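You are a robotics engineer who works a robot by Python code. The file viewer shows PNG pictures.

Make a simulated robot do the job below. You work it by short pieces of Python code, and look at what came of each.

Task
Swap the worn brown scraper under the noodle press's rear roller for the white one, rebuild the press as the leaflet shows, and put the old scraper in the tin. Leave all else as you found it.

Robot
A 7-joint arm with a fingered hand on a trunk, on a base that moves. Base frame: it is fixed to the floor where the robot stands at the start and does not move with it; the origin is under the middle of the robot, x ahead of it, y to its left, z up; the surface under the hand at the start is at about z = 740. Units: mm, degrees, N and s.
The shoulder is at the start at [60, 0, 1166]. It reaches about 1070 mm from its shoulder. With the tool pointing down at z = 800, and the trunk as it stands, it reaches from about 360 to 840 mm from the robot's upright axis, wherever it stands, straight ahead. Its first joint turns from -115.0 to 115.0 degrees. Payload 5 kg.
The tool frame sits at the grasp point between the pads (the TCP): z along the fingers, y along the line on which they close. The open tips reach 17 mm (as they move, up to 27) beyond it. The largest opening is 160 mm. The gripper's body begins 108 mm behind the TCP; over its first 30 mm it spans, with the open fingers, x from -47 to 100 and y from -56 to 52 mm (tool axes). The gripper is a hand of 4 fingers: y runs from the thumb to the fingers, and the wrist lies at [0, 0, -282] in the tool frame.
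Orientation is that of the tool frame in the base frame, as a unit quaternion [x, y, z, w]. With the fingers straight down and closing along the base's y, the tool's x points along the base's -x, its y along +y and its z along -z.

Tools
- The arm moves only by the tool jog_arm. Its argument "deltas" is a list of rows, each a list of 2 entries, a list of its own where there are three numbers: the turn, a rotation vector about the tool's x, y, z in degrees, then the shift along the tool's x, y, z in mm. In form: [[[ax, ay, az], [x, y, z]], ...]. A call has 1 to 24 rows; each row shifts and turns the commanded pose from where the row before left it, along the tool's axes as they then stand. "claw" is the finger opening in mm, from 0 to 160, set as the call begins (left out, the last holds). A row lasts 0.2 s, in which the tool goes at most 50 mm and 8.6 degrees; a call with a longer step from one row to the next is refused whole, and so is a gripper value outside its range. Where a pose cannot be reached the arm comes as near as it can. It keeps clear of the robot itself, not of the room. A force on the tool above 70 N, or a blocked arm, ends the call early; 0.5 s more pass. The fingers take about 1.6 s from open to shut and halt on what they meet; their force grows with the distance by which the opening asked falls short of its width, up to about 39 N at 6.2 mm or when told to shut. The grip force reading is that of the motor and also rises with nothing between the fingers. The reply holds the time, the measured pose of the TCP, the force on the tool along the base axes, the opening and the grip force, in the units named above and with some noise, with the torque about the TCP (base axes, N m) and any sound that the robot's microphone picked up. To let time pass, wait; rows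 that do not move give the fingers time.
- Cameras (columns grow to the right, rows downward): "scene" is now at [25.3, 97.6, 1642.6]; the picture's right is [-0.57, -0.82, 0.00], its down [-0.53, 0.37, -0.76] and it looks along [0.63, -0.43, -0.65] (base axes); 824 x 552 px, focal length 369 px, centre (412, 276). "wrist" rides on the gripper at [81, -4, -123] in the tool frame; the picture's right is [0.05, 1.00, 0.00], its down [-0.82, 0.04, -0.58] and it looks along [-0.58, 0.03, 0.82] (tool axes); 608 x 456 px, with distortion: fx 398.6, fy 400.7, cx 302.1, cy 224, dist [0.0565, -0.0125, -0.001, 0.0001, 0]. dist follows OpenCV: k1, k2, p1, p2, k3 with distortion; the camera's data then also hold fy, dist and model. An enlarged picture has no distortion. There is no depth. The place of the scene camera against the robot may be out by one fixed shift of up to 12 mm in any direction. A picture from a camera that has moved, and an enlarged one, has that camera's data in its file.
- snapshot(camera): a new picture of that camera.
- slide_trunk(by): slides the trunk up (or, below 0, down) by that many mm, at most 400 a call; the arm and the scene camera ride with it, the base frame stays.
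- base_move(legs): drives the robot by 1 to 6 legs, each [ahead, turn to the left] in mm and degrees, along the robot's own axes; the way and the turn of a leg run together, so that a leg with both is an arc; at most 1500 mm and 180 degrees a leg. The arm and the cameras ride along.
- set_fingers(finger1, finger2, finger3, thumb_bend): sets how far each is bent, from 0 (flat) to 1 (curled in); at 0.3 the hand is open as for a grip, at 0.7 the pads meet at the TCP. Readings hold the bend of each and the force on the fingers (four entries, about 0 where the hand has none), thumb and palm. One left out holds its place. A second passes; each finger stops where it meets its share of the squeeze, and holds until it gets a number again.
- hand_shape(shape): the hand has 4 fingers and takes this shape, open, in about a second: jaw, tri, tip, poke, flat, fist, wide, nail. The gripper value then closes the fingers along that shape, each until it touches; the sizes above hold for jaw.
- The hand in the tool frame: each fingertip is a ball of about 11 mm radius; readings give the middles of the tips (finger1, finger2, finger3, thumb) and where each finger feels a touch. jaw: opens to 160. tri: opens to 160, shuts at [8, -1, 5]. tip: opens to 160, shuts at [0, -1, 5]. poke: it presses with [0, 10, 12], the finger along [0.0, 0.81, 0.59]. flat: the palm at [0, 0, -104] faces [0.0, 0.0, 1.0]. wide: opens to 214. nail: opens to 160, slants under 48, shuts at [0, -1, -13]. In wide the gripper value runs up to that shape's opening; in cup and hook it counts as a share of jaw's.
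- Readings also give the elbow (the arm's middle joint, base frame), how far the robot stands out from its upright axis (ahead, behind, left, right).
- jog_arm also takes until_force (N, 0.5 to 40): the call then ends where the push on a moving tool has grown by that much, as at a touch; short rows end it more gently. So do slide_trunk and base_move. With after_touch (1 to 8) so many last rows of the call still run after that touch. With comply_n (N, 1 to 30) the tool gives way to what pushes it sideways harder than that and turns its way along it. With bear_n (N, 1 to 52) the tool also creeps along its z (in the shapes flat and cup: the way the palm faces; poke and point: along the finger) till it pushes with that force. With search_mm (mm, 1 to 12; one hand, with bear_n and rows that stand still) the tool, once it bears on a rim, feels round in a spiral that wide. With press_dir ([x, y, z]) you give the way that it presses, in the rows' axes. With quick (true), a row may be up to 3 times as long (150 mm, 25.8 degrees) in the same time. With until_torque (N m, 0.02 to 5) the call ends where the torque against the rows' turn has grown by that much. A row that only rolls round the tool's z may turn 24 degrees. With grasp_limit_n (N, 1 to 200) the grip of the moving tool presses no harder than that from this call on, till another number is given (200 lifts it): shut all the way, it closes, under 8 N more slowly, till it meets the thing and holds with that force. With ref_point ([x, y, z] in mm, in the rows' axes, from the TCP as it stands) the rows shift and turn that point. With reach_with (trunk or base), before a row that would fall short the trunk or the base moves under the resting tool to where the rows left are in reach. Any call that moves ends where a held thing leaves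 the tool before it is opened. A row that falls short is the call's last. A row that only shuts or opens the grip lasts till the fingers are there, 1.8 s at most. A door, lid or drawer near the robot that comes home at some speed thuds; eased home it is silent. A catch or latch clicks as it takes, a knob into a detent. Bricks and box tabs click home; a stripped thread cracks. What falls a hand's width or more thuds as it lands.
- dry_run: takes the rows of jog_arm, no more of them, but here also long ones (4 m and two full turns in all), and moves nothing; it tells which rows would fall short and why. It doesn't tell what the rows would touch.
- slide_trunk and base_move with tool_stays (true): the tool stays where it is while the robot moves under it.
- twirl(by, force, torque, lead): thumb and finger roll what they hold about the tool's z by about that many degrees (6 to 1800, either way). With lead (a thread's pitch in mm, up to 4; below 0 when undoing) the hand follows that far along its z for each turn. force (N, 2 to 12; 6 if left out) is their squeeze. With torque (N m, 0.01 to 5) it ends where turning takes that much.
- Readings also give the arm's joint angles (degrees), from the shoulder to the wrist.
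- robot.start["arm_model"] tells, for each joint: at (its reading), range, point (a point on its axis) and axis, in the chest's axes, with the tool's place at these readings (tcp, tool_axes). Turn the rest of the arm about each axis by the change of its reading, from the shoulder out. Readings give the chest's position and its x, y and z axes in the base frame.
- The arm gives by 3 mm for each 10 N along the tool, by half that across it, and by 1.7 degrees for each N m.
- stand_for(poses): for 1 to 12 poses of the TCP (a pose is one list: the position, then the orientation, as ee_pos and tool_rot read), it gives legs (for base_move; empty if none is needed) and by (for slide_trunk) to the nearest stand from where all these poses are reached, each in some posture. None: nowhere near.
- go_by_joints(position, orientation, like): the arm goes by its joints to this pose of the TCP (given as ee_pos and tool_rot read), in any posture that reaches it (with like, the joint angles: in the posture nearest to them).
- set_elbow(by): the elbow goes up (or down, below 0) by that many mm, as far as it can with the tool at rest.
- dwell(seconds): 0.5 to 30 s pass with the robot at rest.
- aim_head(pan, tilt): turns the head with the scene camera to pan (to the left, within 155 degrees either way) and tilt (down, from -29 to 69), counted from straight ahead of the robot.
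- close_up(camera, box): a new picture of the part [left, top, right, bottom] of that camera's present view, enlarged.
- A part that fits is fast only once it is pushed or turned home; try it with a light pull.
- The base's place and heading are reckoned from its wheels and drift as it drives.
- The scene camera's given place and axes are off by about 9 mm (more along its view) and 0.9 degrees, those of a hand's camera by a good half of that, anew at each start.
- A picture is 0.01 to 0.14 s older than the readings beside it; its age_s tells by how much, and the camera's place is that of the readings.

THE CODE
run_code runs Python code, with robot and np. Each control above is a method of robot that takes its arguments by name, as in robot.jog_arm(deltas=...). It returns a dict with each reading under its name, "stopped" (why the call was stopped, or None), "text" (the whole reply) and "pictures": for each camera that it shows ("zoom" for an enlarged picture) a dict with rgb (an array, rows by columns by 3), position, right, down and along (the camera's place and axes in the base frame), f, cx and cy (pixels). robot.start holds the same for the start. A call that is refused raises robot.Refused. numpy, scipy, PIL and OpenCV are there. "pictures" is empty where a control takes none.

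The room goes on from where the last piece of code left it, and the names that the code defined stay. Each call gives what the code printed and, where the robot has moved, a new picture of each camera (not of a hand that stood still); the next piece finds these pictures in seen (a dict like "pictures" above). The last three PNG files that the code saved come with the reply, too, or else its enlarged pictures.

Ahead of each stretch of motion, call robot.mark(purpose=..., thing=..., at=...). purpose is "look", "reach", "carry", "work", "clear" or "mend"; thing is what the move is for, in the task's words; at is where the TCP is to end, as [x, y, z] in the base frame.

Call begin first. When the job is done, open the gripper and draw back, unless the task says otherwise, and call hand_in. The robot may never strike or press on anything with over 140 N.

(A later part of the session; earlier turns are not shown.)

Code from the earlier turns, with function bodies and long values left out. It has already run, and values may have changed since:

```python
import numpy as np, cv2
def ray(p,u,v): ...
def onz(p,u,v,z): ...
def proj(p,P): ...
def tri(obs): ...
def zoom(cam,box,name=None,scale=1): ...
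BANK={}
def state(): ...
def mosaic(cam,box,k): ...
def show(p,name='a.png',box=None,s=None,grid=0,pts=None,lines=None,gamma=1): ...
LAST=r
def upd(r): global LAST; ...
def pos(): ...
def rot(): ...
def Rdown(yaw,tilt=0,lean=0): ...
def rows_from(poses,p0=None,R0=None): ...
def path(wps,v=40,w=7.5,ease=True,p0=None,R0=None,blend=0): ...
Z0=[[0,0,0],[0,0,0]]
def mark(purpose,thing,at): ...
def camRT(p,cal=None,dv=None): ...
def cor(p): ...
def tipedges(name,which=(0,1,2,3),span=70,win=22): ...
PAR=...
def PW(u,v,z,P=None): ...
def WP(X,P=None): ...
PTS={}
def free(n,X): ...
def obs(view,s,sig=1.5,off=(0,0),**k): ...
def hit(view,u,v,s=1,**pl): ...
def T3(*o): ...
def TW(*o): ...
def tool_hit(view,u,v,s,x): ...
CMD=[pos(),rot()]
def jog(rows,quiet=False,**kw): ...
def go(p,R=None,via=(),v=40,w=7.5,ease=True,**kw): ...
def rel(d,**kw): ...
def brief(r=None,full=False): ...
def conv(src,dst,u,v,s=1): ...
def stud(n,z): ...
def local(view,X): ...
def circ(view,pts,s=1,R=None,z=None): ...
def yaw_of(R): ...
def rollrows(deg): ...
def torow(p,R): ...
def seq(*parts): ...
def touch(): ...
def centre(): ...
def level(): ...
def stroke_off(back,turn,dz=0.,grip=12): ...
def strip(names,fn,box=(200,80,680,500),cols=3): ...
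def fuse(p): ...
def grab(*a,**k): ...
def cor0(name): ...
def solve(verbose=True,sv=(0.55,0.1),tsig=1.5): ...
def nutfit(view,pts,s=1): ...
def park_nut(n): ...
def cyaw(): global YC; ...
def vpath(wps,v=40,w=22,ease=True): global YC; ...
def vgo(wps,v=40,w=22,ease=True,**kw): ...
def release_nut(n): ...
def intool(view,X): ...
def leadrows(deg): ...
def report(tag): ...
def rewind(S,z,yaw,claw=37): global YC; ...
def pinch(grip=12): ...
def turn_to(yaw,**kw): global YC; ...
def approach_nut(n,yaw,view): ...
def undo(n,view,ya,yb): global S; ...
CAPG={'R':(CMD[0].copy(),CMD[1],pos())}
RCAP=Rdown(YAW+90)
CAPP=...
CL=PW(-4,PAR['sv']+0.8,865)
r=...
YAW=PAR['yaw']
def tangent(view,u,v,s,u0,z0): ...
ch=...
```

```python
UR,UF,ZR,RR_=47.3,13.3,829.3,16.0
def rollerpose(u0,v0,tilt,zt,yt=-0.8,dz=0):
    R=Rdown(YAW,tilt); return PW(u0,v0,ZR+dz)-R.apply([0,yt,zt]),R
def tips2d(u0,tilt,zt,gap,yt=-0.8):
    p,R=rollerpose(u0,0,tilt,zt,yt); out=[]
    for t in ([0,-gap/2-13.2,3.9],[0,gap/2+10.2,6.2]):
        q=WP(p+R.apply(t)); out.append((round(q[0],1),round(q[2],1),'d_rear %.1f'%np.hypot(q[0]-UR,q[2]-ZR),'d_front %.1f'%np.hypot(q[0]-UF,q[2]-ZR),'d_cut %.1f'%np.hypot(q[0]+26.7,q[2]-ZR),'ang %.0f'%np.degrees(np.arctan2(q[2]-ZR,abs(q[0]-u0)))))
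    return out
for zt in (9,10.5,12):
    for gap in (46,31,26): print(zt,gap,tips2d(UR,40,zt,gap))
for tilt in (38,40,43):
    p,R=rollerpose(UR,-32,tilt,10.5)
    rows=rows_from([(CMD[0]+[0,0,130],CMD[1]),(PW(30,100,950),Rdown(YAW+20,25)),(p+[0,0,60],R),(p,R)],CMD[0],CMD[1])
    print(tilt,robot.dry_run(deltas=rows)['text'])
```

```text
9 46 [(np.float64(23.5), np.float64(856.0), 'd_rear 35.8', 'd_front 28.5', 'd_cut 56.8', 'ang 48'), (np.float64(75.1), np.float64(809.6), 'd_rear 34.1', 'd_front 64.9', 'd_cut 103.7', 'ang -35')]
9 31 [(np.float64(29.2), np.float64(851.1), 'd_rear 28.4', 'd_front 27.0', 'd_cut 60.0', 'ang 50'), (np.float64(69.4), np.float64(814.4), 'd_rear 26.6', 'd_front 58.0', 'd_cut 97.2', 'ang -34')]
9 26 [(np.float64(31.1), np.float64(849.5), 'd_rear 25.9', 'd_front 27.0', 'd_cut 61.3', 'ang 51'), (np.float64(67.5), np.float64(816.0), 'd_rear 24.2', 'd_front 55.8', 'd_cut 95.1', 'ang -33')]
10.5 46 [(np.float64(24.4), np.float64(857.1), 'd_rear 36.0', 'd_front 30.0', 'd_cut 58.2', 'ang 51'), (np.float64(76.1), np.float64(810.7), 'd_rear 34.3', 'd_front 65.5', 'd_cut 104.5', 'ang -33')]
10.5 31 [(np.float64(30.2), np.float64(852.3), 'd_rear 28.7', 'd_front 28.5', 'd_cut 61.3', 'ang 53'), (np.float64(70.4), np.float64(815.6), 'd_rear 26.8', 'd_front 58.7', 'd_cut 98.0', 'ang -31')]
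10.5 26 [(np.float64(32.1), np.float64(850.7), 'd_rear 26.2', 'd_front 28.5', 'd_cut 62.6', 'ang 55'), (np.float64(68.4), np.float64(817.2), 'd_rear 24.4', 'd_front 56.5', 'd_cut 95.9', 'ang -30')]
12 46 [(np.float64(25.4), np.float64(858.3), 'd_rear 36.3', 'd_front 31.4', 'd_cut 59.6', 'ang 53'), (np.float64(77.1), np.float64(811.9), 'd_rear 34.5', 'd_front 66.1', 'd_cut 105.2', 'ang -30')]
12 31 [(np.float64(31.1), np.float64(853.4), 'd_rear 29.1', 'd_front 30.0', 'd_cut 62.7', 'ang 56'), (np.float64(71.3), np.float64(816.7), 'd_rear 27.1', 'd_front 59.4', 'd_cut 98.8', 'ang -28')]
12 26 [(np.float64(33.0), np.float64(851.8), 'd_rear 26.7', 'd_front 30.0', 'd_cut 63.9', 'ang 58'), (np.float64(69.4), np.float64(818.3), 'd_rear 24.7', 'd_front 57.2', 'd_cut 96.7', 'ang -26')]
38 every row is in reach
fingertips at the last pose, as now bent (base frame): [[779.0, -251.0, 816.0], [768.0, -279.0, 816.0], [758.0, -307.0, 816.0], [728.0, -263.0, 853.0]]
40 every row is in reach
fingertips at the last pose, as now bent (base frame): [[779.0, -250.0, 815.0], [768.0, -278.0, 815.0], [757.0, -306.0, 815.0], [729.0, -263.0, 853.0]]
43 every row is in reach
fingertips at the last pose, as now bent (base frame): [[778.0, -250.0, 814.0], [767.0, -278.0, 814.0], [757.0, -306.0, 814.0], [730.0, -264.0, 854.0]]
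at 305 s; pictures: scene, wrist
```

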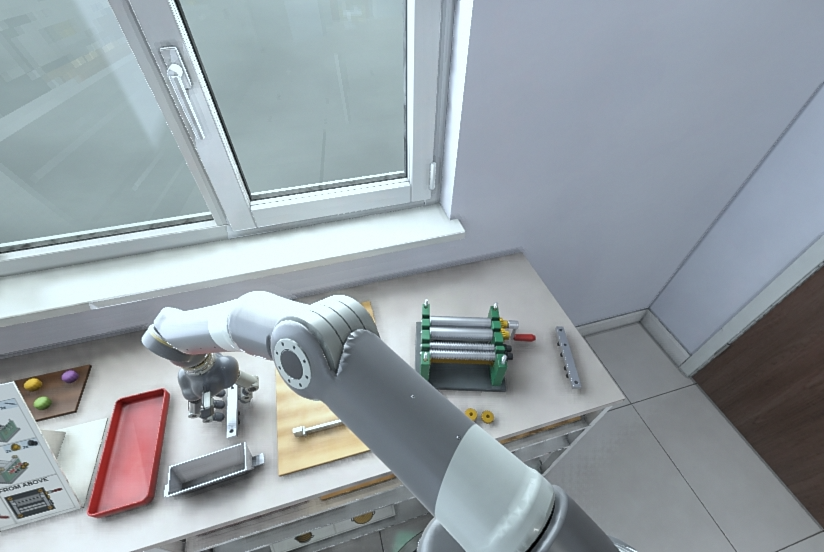

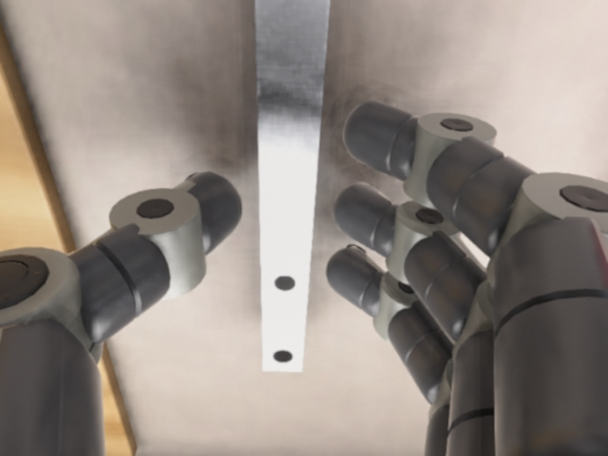

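```python
PG,RG=rollerpose(UR,-32,40,11.5)
mark('reach','rear roller',PG)
go(PG+[0,0,55],RG,via=[(CMD[0]+[0,0,60],None),([760,200,915],Rdown(45,8)),(PW(35,70,945),Rdown(YAW+12,28)),(PG+[0,0,95]+RG.apply([8,0,0]),RG)],v=42,claw=48); brief(None,True); print(LAST['elbow'],LAST['chest position'])
grab('w41')
def cyl(view,u0,z0,R,v0=-78.5,v1=78.5):
    c=cor(view); o=WP(c['position']); d=np.array([u0-o[0],z0-o[2]]); D=np.linalg.norm(d); a=np.arctan2(d[1],d[0]); b=np.arccos(R/D); L=[]
    for sg in (1,-1):
        t=a+np.pi+sg*b; L.append(proj(c,[PW(u0+R*np.cos(t),v,z0+R*np.sin(t)) for v in np.linspace(v0,v1,12) if (PW(u0,v,z0)-c['position'])@c['along']>30]))
    return L
show(BANK['w41'],'a.png',s=0.8,pts=proj(cor('w41'),[PTS[k](PAR) for k in ('sFR','sRR','piRR','fiRR','piFR')]),lines=cyl('w41',UR,ZR,16)+cyl('w41',UF,ZR,16))
grab('s41','scene',[400,250,560,400],6); show(BANK['s41'],'b.png',s=1.2)
```

```text
t 310.0 pos [752.4, -272.8, 892.2] uvz [ 55.6 -32.7 892.2] yaw -21.11 z [-0.6, 0.229, -0.767] F [0.6, -0.2, 0.4] T [-0.01, 0.01, 0.01] gap 49.0 grip 0.1
t 310.0 pos [752.4, -272.8, 892.2] uvz [ 55.6 -32.7 892.2] yaw -21.11 z [-0.6, 0.229, -0.767] F [0.6, -0.2, 0.4] T [-0.01, 0.01, 0.01] gap 49.0 grip 0.1
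    bend: [0.58, 0.58, 0.58, 0.57]
    finger forces: [0.0, 0.1, 0.0, 0.1, 0.0, 0.1]
    fingertips: [[29.7, 34.0, 6.8], [0.1, 34.2, 5.9], [-30.1, 35.2, 6.1], [-0.4, -36.8, 4.0]]
    joint angles: [-13.3, 77.8, -2.8, 32.8, -50.3, 141.1, -52.6]
[558.6, -216.5, 1209.2] [140.7, -72.6, 1166.8]
at 310 s; pictures: scene, wrist, a.png, b.png
```

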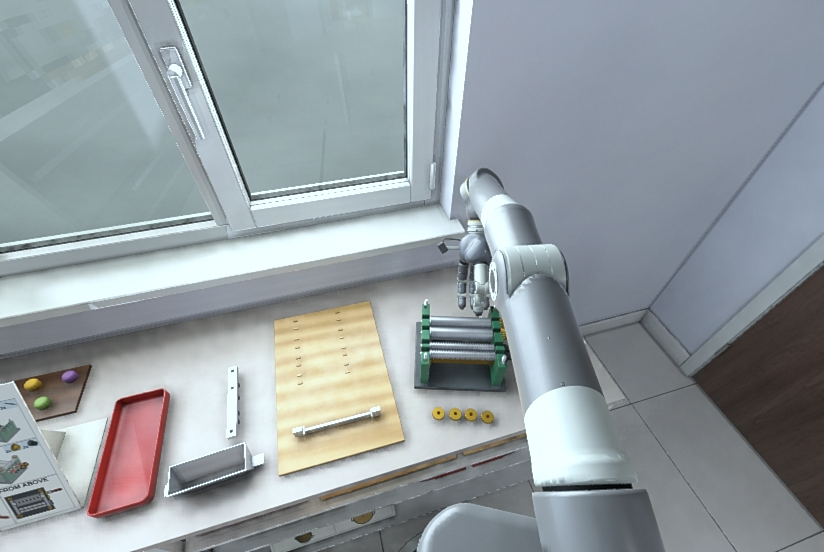

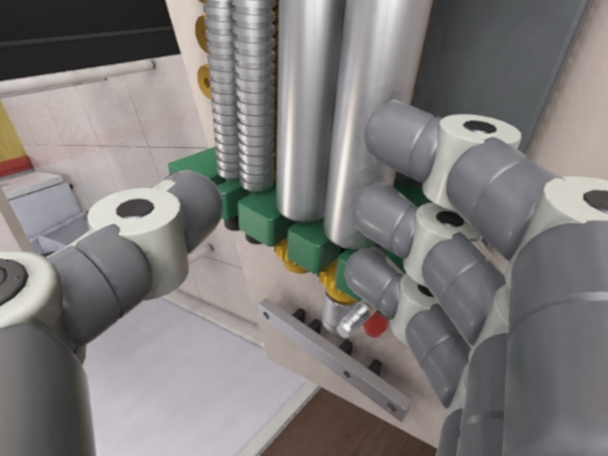

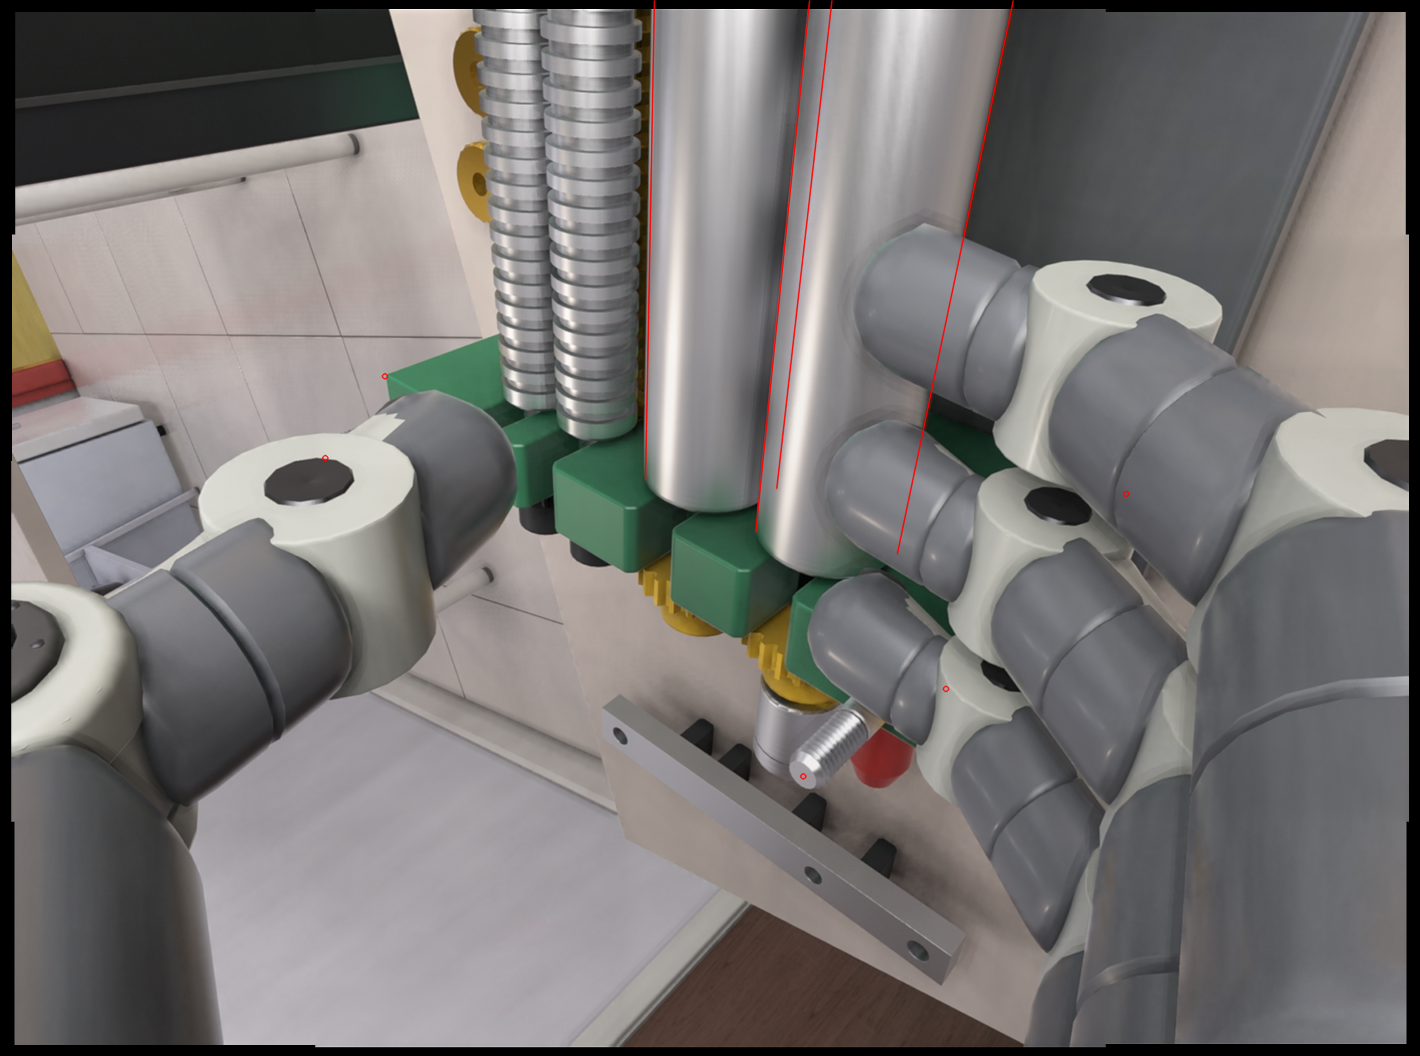

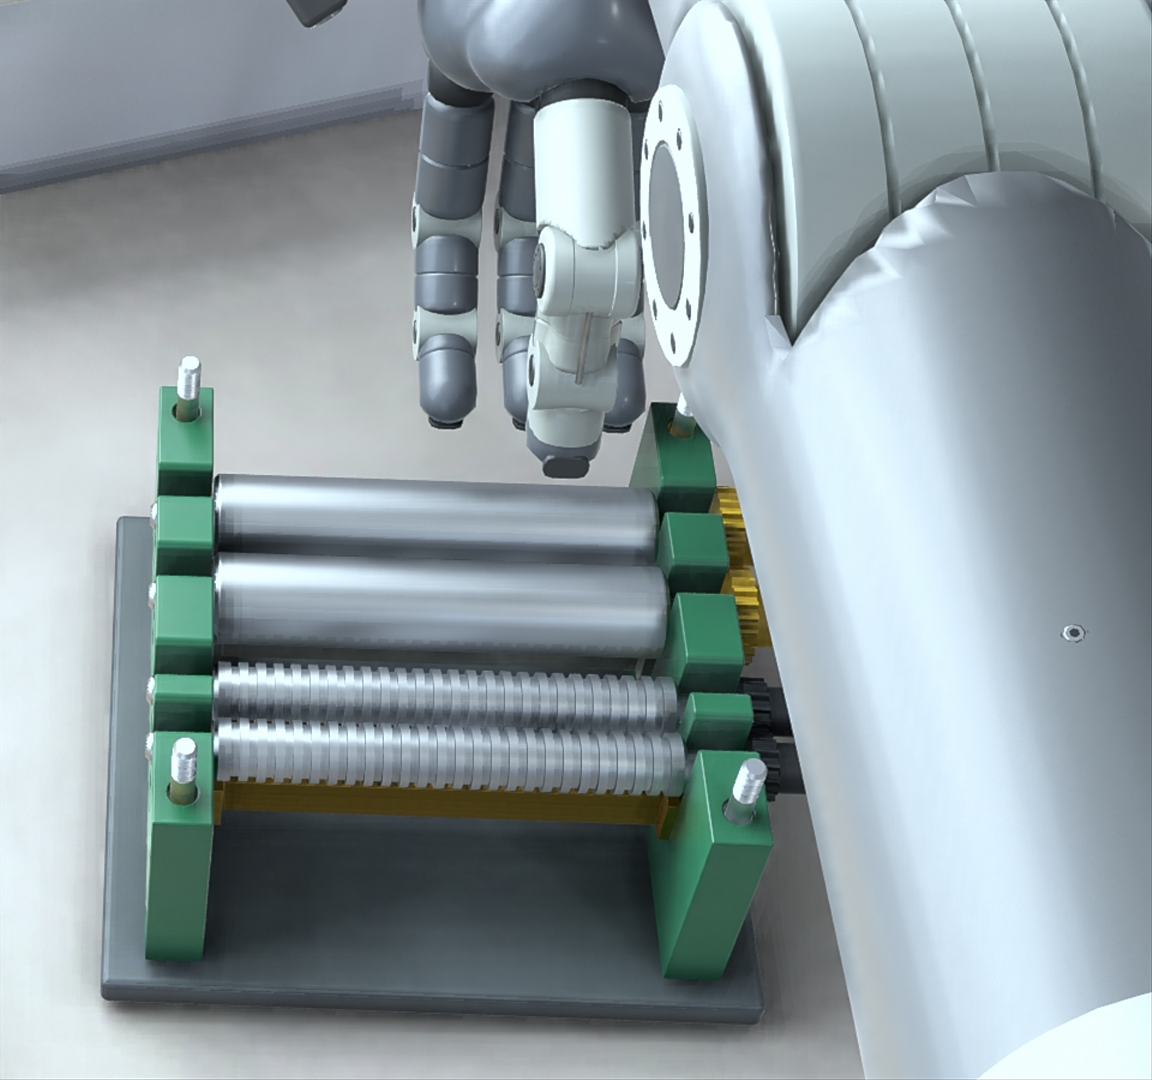

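```python
go(PG+[0,0,12],RG,v=22,quiet=True)
r=go(PG,RG,v=4,ease=False,until_force=4); brief(r,True)
grab('w42'); show(BANK['w42'],'a.png',s=0.7,lines=cyl('w42',UR,ZR,16)+cyl('w42',UF,ZR,16))
if np.linalg.norm(pos()-PG)<3:
    r=pinch(32); r=jog([Z0,Z0],quiet=True); brief(r,True)
    grab('w43'); show(BANK['w43'],'b.png',s=0.7)
```

```text
t 312.0 pos [752.0, -271.0, 839.3] uvz [ 54.6 -31.2 839.3] yaw -21.03 z [-0.6, 0.229, -0.767] F [-0.3, 1.1, 0.6] T [0.03, -0.02, 0.02] gap 49.0 grip 0.1
t 312.0 pos [752.0, -271.0, 839.3] uvz [ 54.6 -31.2 839.3] yaw -21.03 z [-0.6, 0.229, -0.767] F [-0.3, 1.1, 0.6] T [0.03, -0.02, 0.02] gap 49.0 grip 0.1
    bend: [0.58, 0.58, 0.58, 0.57]
    finger forces: [0.0, 0.0, 0.0, 0.0, 0.1, 0.0]
    fingertips: [[29.7, 34.0, 6.8], [0.1, 34.2, 5.9], [-30.1, 35.2, 6.1], [-0.4, -36.8, 4.0]]
    joint angles: [-13.1, 83.7, -2.1, 28.9, -47.8, 137.2, -49.5]
t 314.2 pos [753.5, -272.3, 840.1] uvz [ 56.5 -31.9 840.1] yaw -20.68 z [-0.599, 0.229, -0.767] F [2.8, -0.1, 3.0] T [0.06, -0.06, 0.03] gap 24.7 grip 32.2
    mean force: [2.01, -0.6, 1.15]
    bend: [0.65, 0.64, 0.65, 0.64]
    finger forces: [7.1, 10.1, 8.6, 0.0, 25.4, 0.1]
    fingertips: [[29.9, 22.0, 5.2], [-1.1, 22.1, 5.9], [-30.1, 22.0, 6.0], [0.3, -21.8, 2.8]]
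    touch: [[30.8, 13.2, 8.2], [0.6, 14.7, 7.6], [-29.7, 14.9, 8.0], [-0.2, -12.8, 7.4]]
    joint angles: [-13.2, 84.0, -2.3, 28.1, -48.2, 137.8, -50.0]
at 314 s; pictures: scene, wrist, a.png, b.png
```

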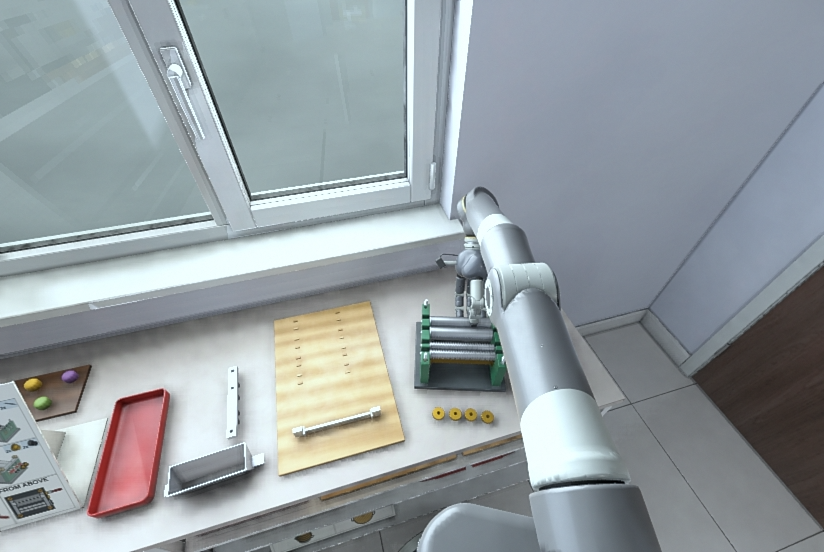

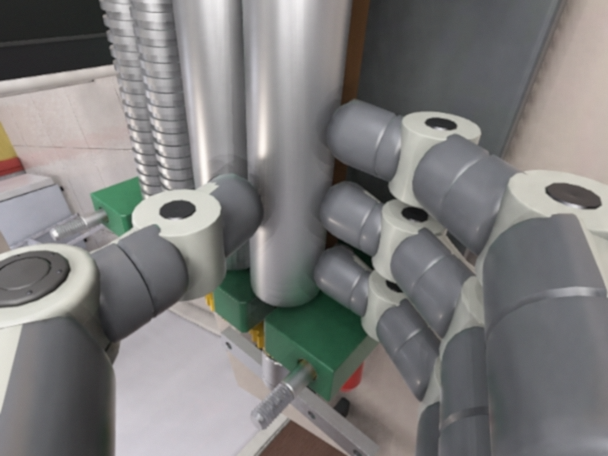

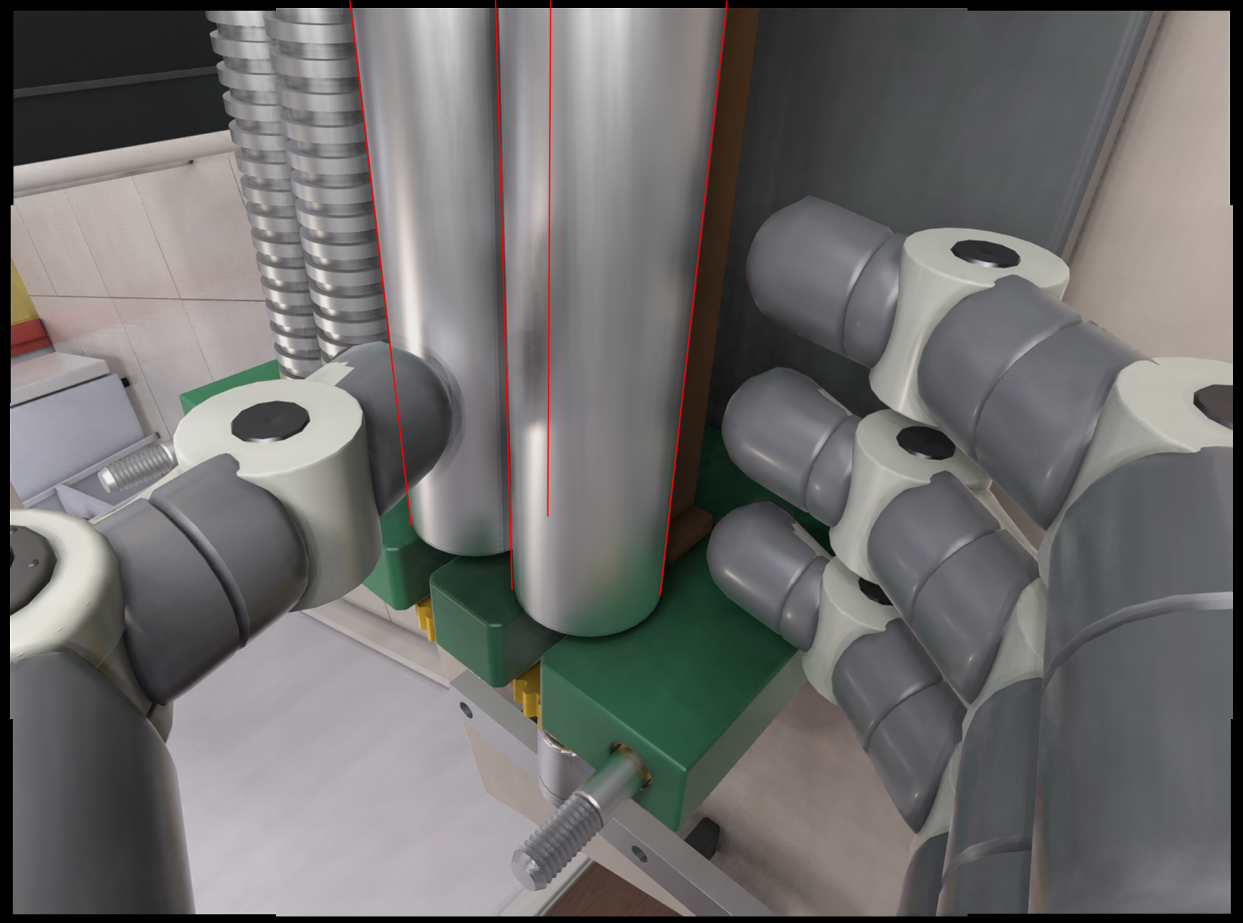

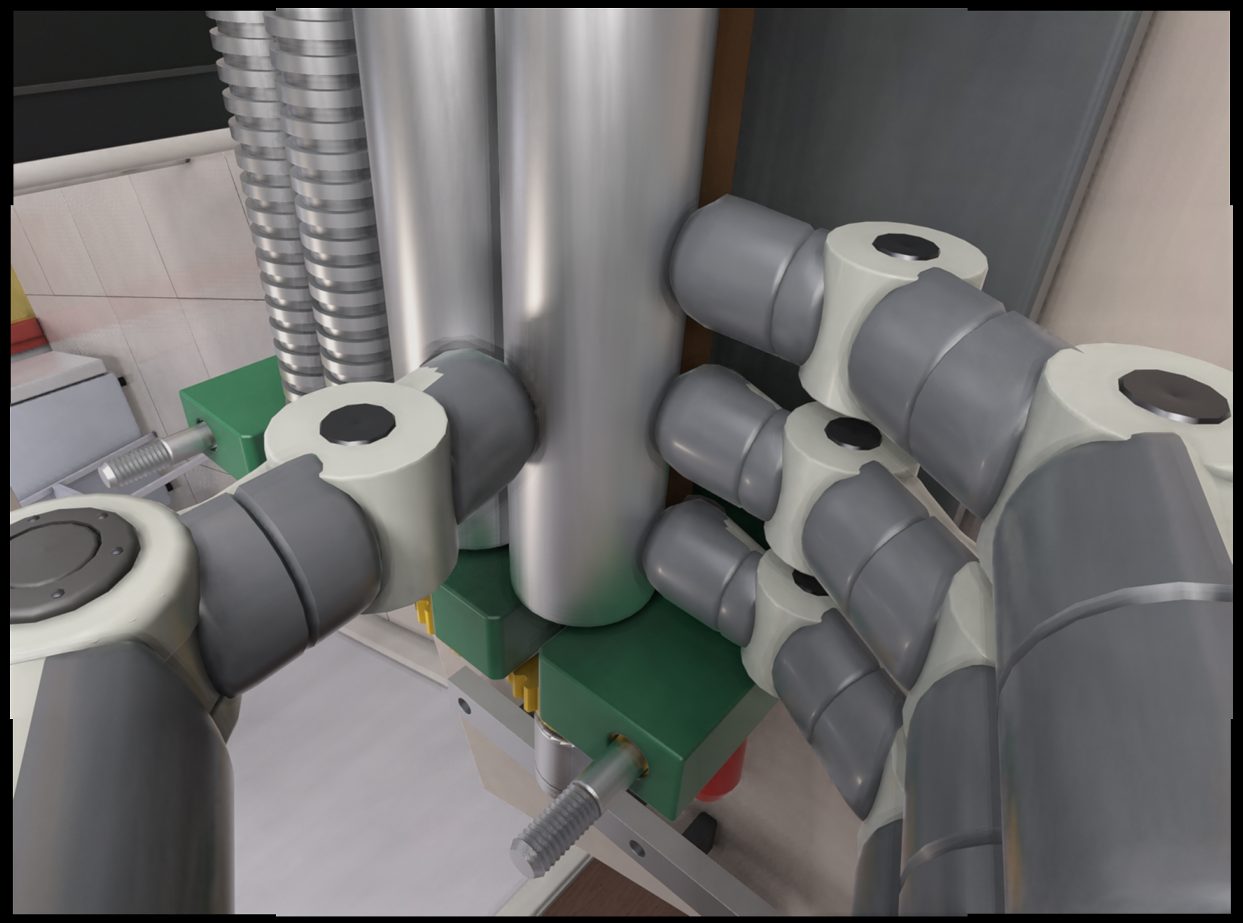

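```python
mark('carry','rear roller',[872,75,770])
ROLG={'R':(CMD[0].copy(),CMD[1])}
r=rel([0,0,10],v=2.5,ease=False,until_force=20); r=jog([Z0,Z0,Z0],quiet=True); brief(r,True)
grab('w44'); show(BANK['w44'],'a.png',s=0.7)
grab('s44','scene',[400,280,560,400],6); show(BANK['s44'],'b.png',s=1.2)
```

```text
t 315.5 pos [755.4, -274.0, 850.8] uvz [ 58.9 -32.8 850.8] yaw -20.88 z [-0.595, 0.226, -0.772] F [12.7, -4.0, 0.7] T [-0.07, -0.22, -0.01] gap 16.9 grip 7.5
    touch: [[33.6, 14.6, 15.8], [2.1, 14.6, 16.6], [-28.4, 15.1, 15.3], [-1.3, -7.9, 12.9]]
t 316.5 pos [757.0, -273.8, 848.2] uvz [ 60.3 -32.  848.2] yaw -20.53 z [-0.594, 0.226, -0.773] F [4.0, -1.3, -0.2] T [-0.01, -0.08, 0.03] gap 19.1 grip 5.0
    mean force: [9.52, -2.87, 0.29]
    touch: [-, [0.4, 12.4, 11.4], [-30.0, 12.2, 11.7], -]
    stopped in row 3: the held thing left the tool; the commanded pose is now the measured one
t 316.5 pos [757.0, -273.8, 848.2] uvz [ 60.3 -32.  848.2] yaw -20.53 z [-0.594, 0.226, -0.773] F [4.0, -1.3, -0.2] T [-0.01, -0.08, 0.03] gap 19.1 grip 5.0
    mean force: [9.52, -2.87, 0.29]
    bend: [0.65, 0.66, 0.66, 0.66]
    finger forces: [0.3, 2.1, 1.3, 0.0, 0.0, 0.0]
    fingertips: [[30.4, 20.0, 5.3], [0.8, 19.4, 6.5], [-29.7, 18.2, 5.7], [0.7, -17.7, 2.9]]
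    touch: [-, [0.4, 12.4, 11.4], [-30.0, 12.2, 11.7], -]
    joint angles: [-13.2, 83.1, -2.4, 28.3, -48.5, 138.2, -50.4]
    stopped in row 3: the held thing left the tool; the commanded pose is now the measured one
at 325 s; pictures: scene, wrist, a.png, b.png
```

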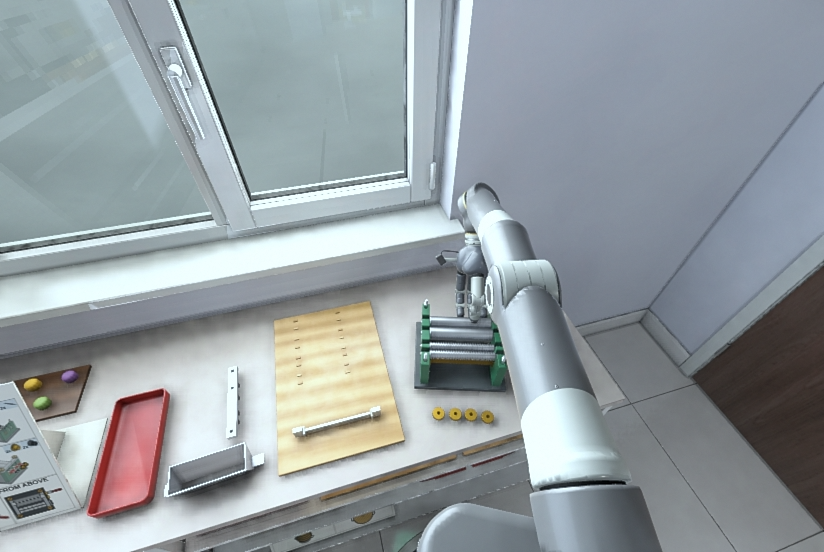

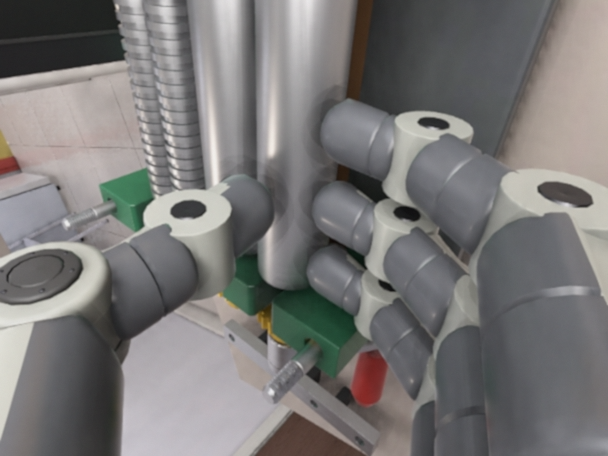

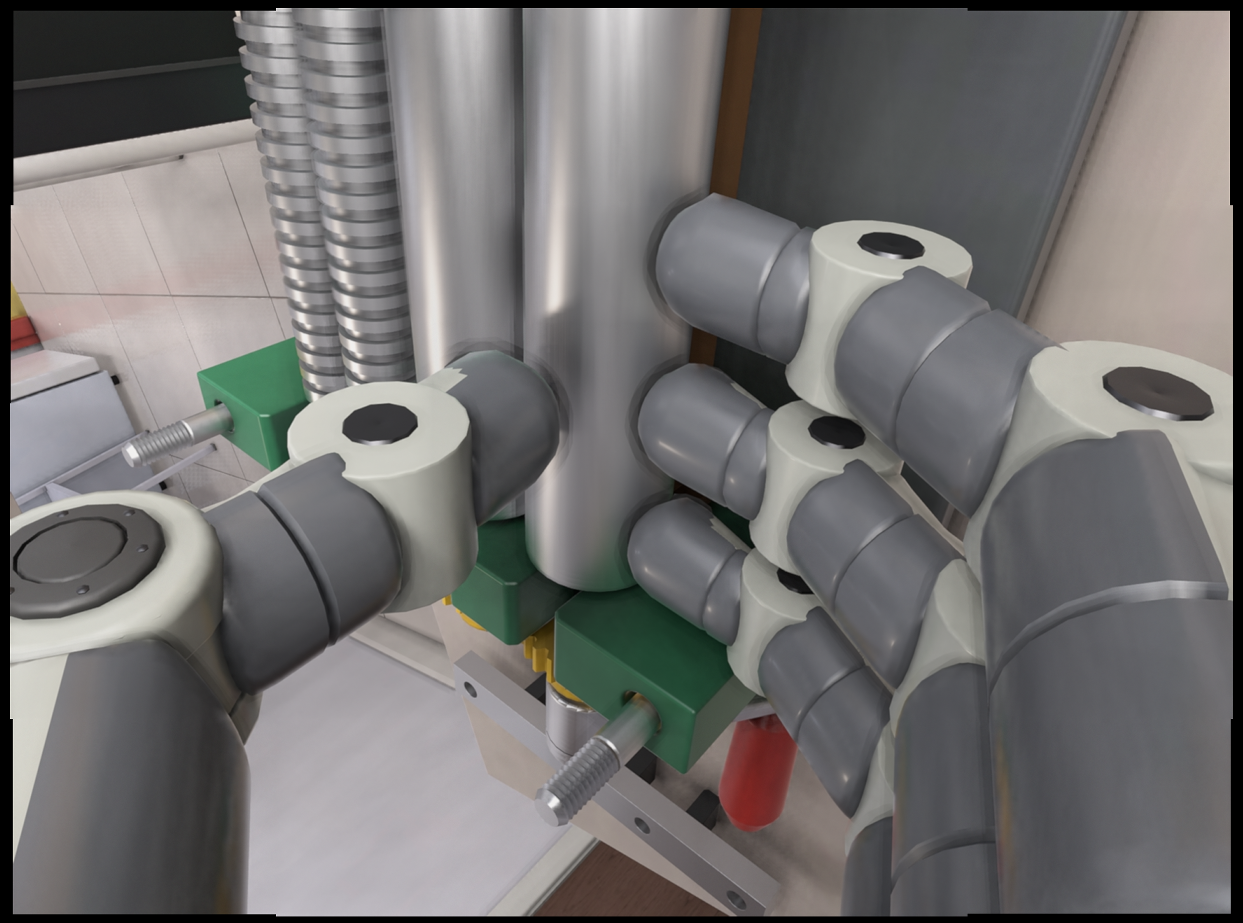

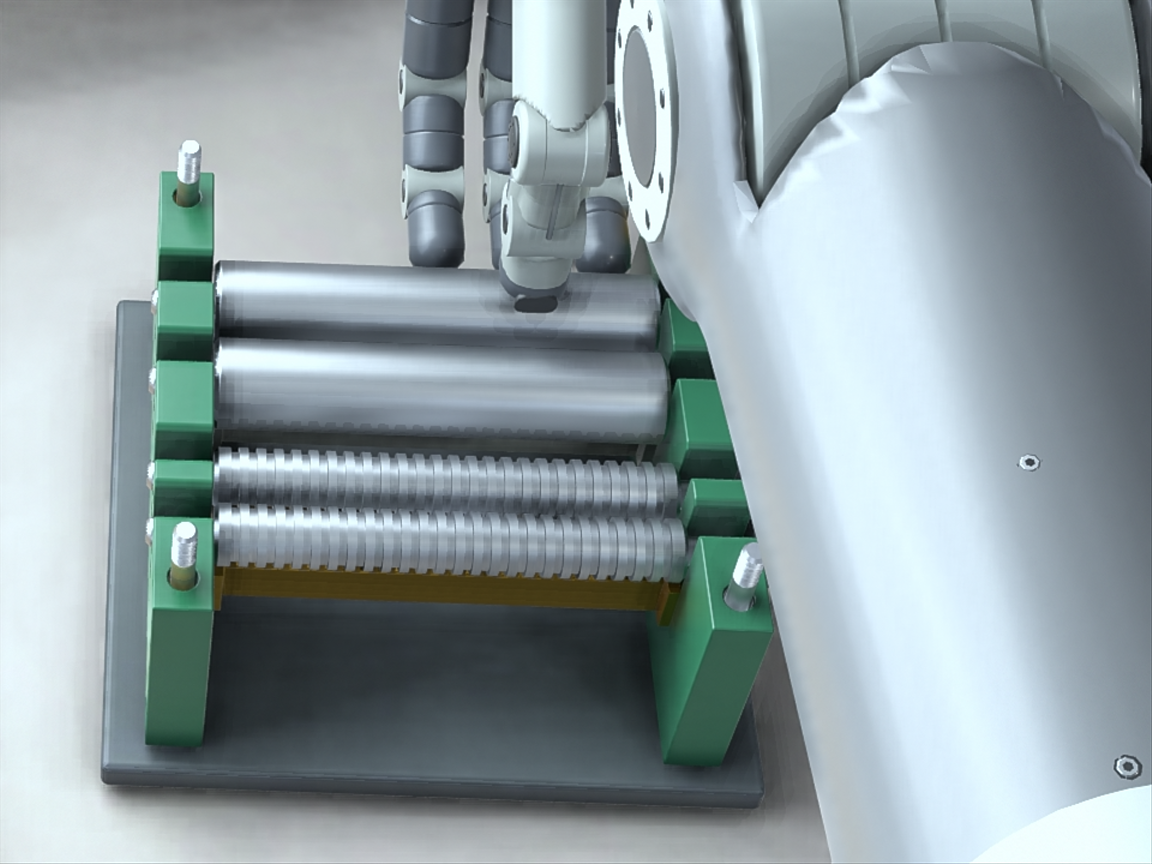

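```python
mark('mend','rear roller',rollerpose(UR,-32,40,1.0)[0])
CMD[0]=pos(); 
r=upd(robot.set_fingers(finger1=0.56,finger2=0.56,finger3=0.56,thumb_bend=0.48)); brief(r,True)
grab('w45'); 
PG,RG=rollerpose(UR,-32,40,1.0)
r=go(PG,RG,v=5,ease=False,until_force=4); brief(r,True)
grab('w46'); show(BANK['w45'],'a.png',s=0.6); show(BANK['w46'],'b.png',s=0.8,lines=cyl('w46',UR,ZR,16)+cyl('w46',UF,ZR,16))
```

```text
t 326.4 pos [755.2, -273.5, 850.0] uvz [ 58.5 -32.4 850. ] yaw -20.88 z [-0.595, 0.226, -0.772] F [-0.3, 0.1, 0.4] T [-0.02, 0.02, 0.02] gap 84.5 grip 0.1
    mean force: [0.97, -0.22, 0.05]
    bend: [0.56, 0.56, 0.56, 0.48]
    finger forces: [0.1, 0.1, 0.0, 0.0, 0.0, 0.0]
    fingertips: [[30.4, 38.3, 5.9], [0.0, 38.5, 6.6], [-30.2, 38.8, 5.1], [-0.1, -56.1, 3.7]]
    joint angles: [-13.2, 82.9, -2.4, 28.8, -48.4, 138.1, -50.2]
t 327.8 pos [743.2, -269.4, 829.9] uvz [ 45.8 -32.8 829.9] yaw -20.88 z [-0.595, 0.226, -0.772] F [0.1, 0.0, 0.1] T [0.02, 0.01, -0.01] gap 85.2 grip 0.1
t 327.8 pos [743.2, -269.4, 829.9] uvz [ 45.8 -32.8 829.9] yaw -20.88 z [-0.595, 0.226, -0.772] F [0.1, 0.0, 0.1] T [0.02, 0.01, -0.01] gap 85.2 grip 0.1
    bend: [0.56, 0.56, 0.56, 0.48]
    finger forces: [0.1, 0.0, 0.0, 0.0, 0.0, 0.1]
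    fingertips: [[30.8, 39.9, 5.6], [0.0, 38.5, 6.6], [-30.2, 38.8, 5.1], [0.4, -56.6, 3.6]]
    joint angles: [-12.8, 80.8, -0.8, 36.0, -43.7, 129.0, -43.9]
at 328 s; pictures: scene, wrist, a.png, b.png
```

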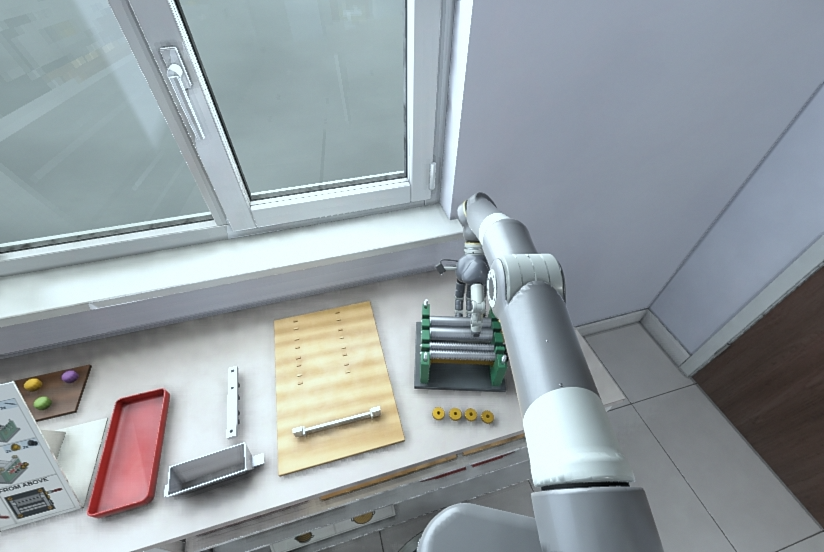

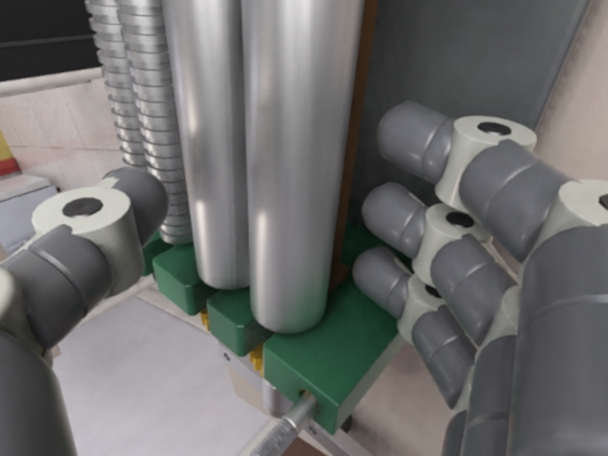

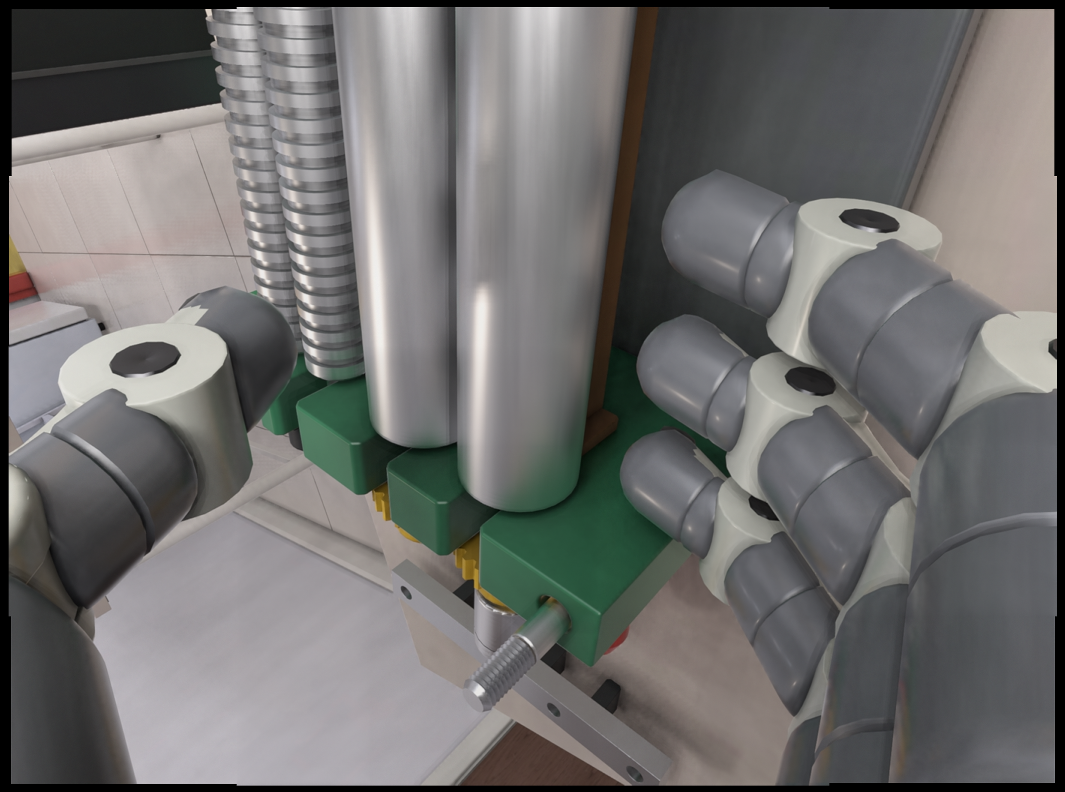

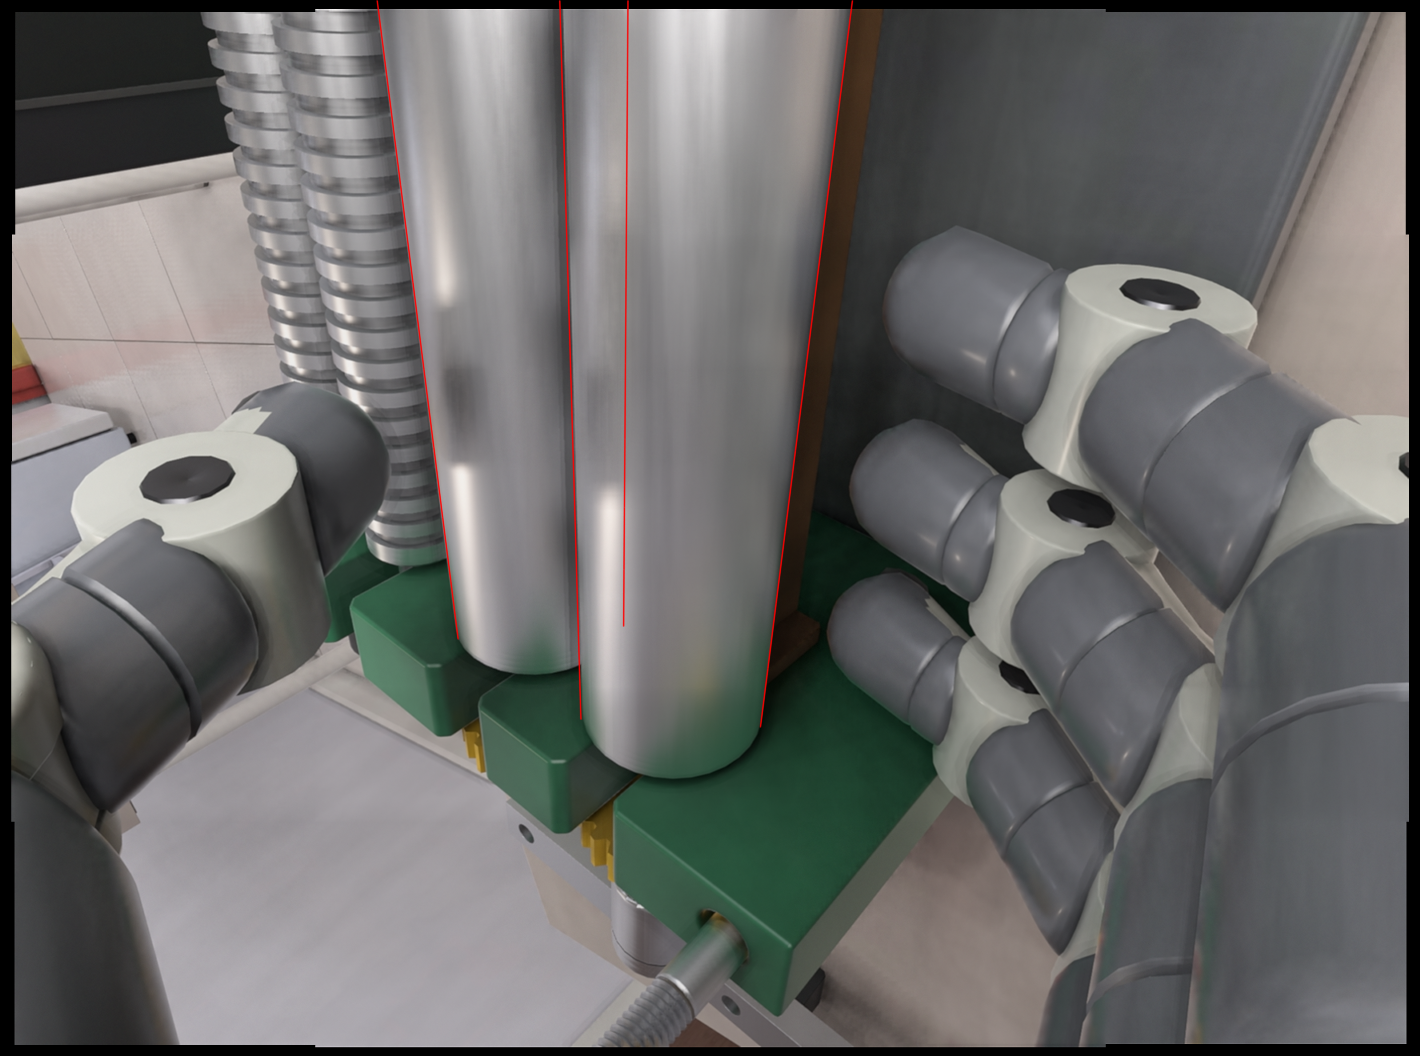

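```python
r=upd(robot.set_fingers(finger1=0.63,finger2=0.63,finger3=0.63)); brief(r,True)
mark('carry','rear roller',[872,75,770])
ROLG={'R':(CMD[0].copy(),CMD[1])}
for i in range(2):
    r=jog([[[0,0,0],CMD[1].inv().apply([0,0,2]).tolist()]]*2+[Z0,Z0],until_force=22,quiet=True); brief(r,True)
    if r['stopped']: break
grab('w47'); show(BANK['w47'],'a.png',s=0.8,lines=cyl('w47',UR,ZR,16)+cyl('w47',UF,ZR,16))
grab('s47','scene',[400,280,560,400],6); show(BANK['s47'],'b.png',s=1.2)
```

```text
t 329.0 pos [745.5, -269.3, 829.3] uvz [ 47.9 -31.9 829.3] yaw -20.88 z [-0.595, 0.226, -0.772] F [2.8, -1.8, 0.1] T [0.02, -0.02, 0.01] gap 71.4 grip 2.0
    mean force: [0.48, -0.2, 0.15]
    bend: [0.63, 0.63, 0.63, 0.48]
    finger forces: [1.5, 1.6, 1.2, 0.1, 0.0, 0.0]
    fingertips: [[30.4, 23.5, 5.5], [0.3, 24.1, 5.8], [-30.0, 24.0, 5.2], [0.4, -56.6, 3.6]]
    touch: [[30.3, 15.3, 5.5], [-0.5, 15.2, 4.6], [-29.8, 14.8, 5.2], -]
    joint angles: [-12.8, 80.9, -0.8, 35.9, -43.7, 129.0, -43.8]
t 329.9 pos [744.6, -269.4, 834.0] uvz [ 47.1 -32.3 834. ] yaw -20.85 z [-0.595, 0.227, -0.771] F [3.8, -0.7, -5.0] T [-0.03, -0.01, -0.01] gap 73.2 grip 3.5
    mean force: [4.26, -1.58, -5.82]
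    bend: [0.62, 0.62, 0.62, 0.48]
    finger forces: [2.4, 2.7, 2.0, 0.0, 0.1, 0.1]
    fingertips: [[29.2, 26.5, 7.3], [-0.2, 25.8, 8.5], [-30.0, 25.5, 7.2], [0.4, -56.6, 3.6]]
    touch: [[30.4, 16.6, 6.3], [-0.1, 17.4, 6.5], [-29.9, 16.9, 6.2], -]
    joint angles: [-12.8, 80.2, -0.8, 36.5, -43.6, 128.9, -43.8]
t 331.2 pos [746.4, -269.9, 836.6] uvz [ 49.  -32.1 836.6] yaw -20.73 z [-0.593, 0.226, -0.773] F [9.0, -2.0, -8.3] T [-0.01, -0.07, -0.03] gap 72.4 grip 5.9
    mean force: [5.78, -1.98, -6.95]
    bend: [0.63, 0.63, 0.63, 0.48]
    finger forces: [5.2, 2.6, 4.1, 0.1, 0.1, 0.1]
    fingertips: [[29.3, 24.7, 5.9], [0.6, 25.0, 5.5], [-30.0, 24.6, 6.7], [0.4, -56.6, 3.6]]
    touch: [[29.2, 17.4, 6.8], [0.1, 16.8, 6.5], [-29.4, 15.9, 5.1], -]
    joint angles: [-12.9, 80.0, -0.8, 36.5, -43.7, 129.1, -43.9]
at 331 s; pictures: scene, wrist, a.png, b.png
```

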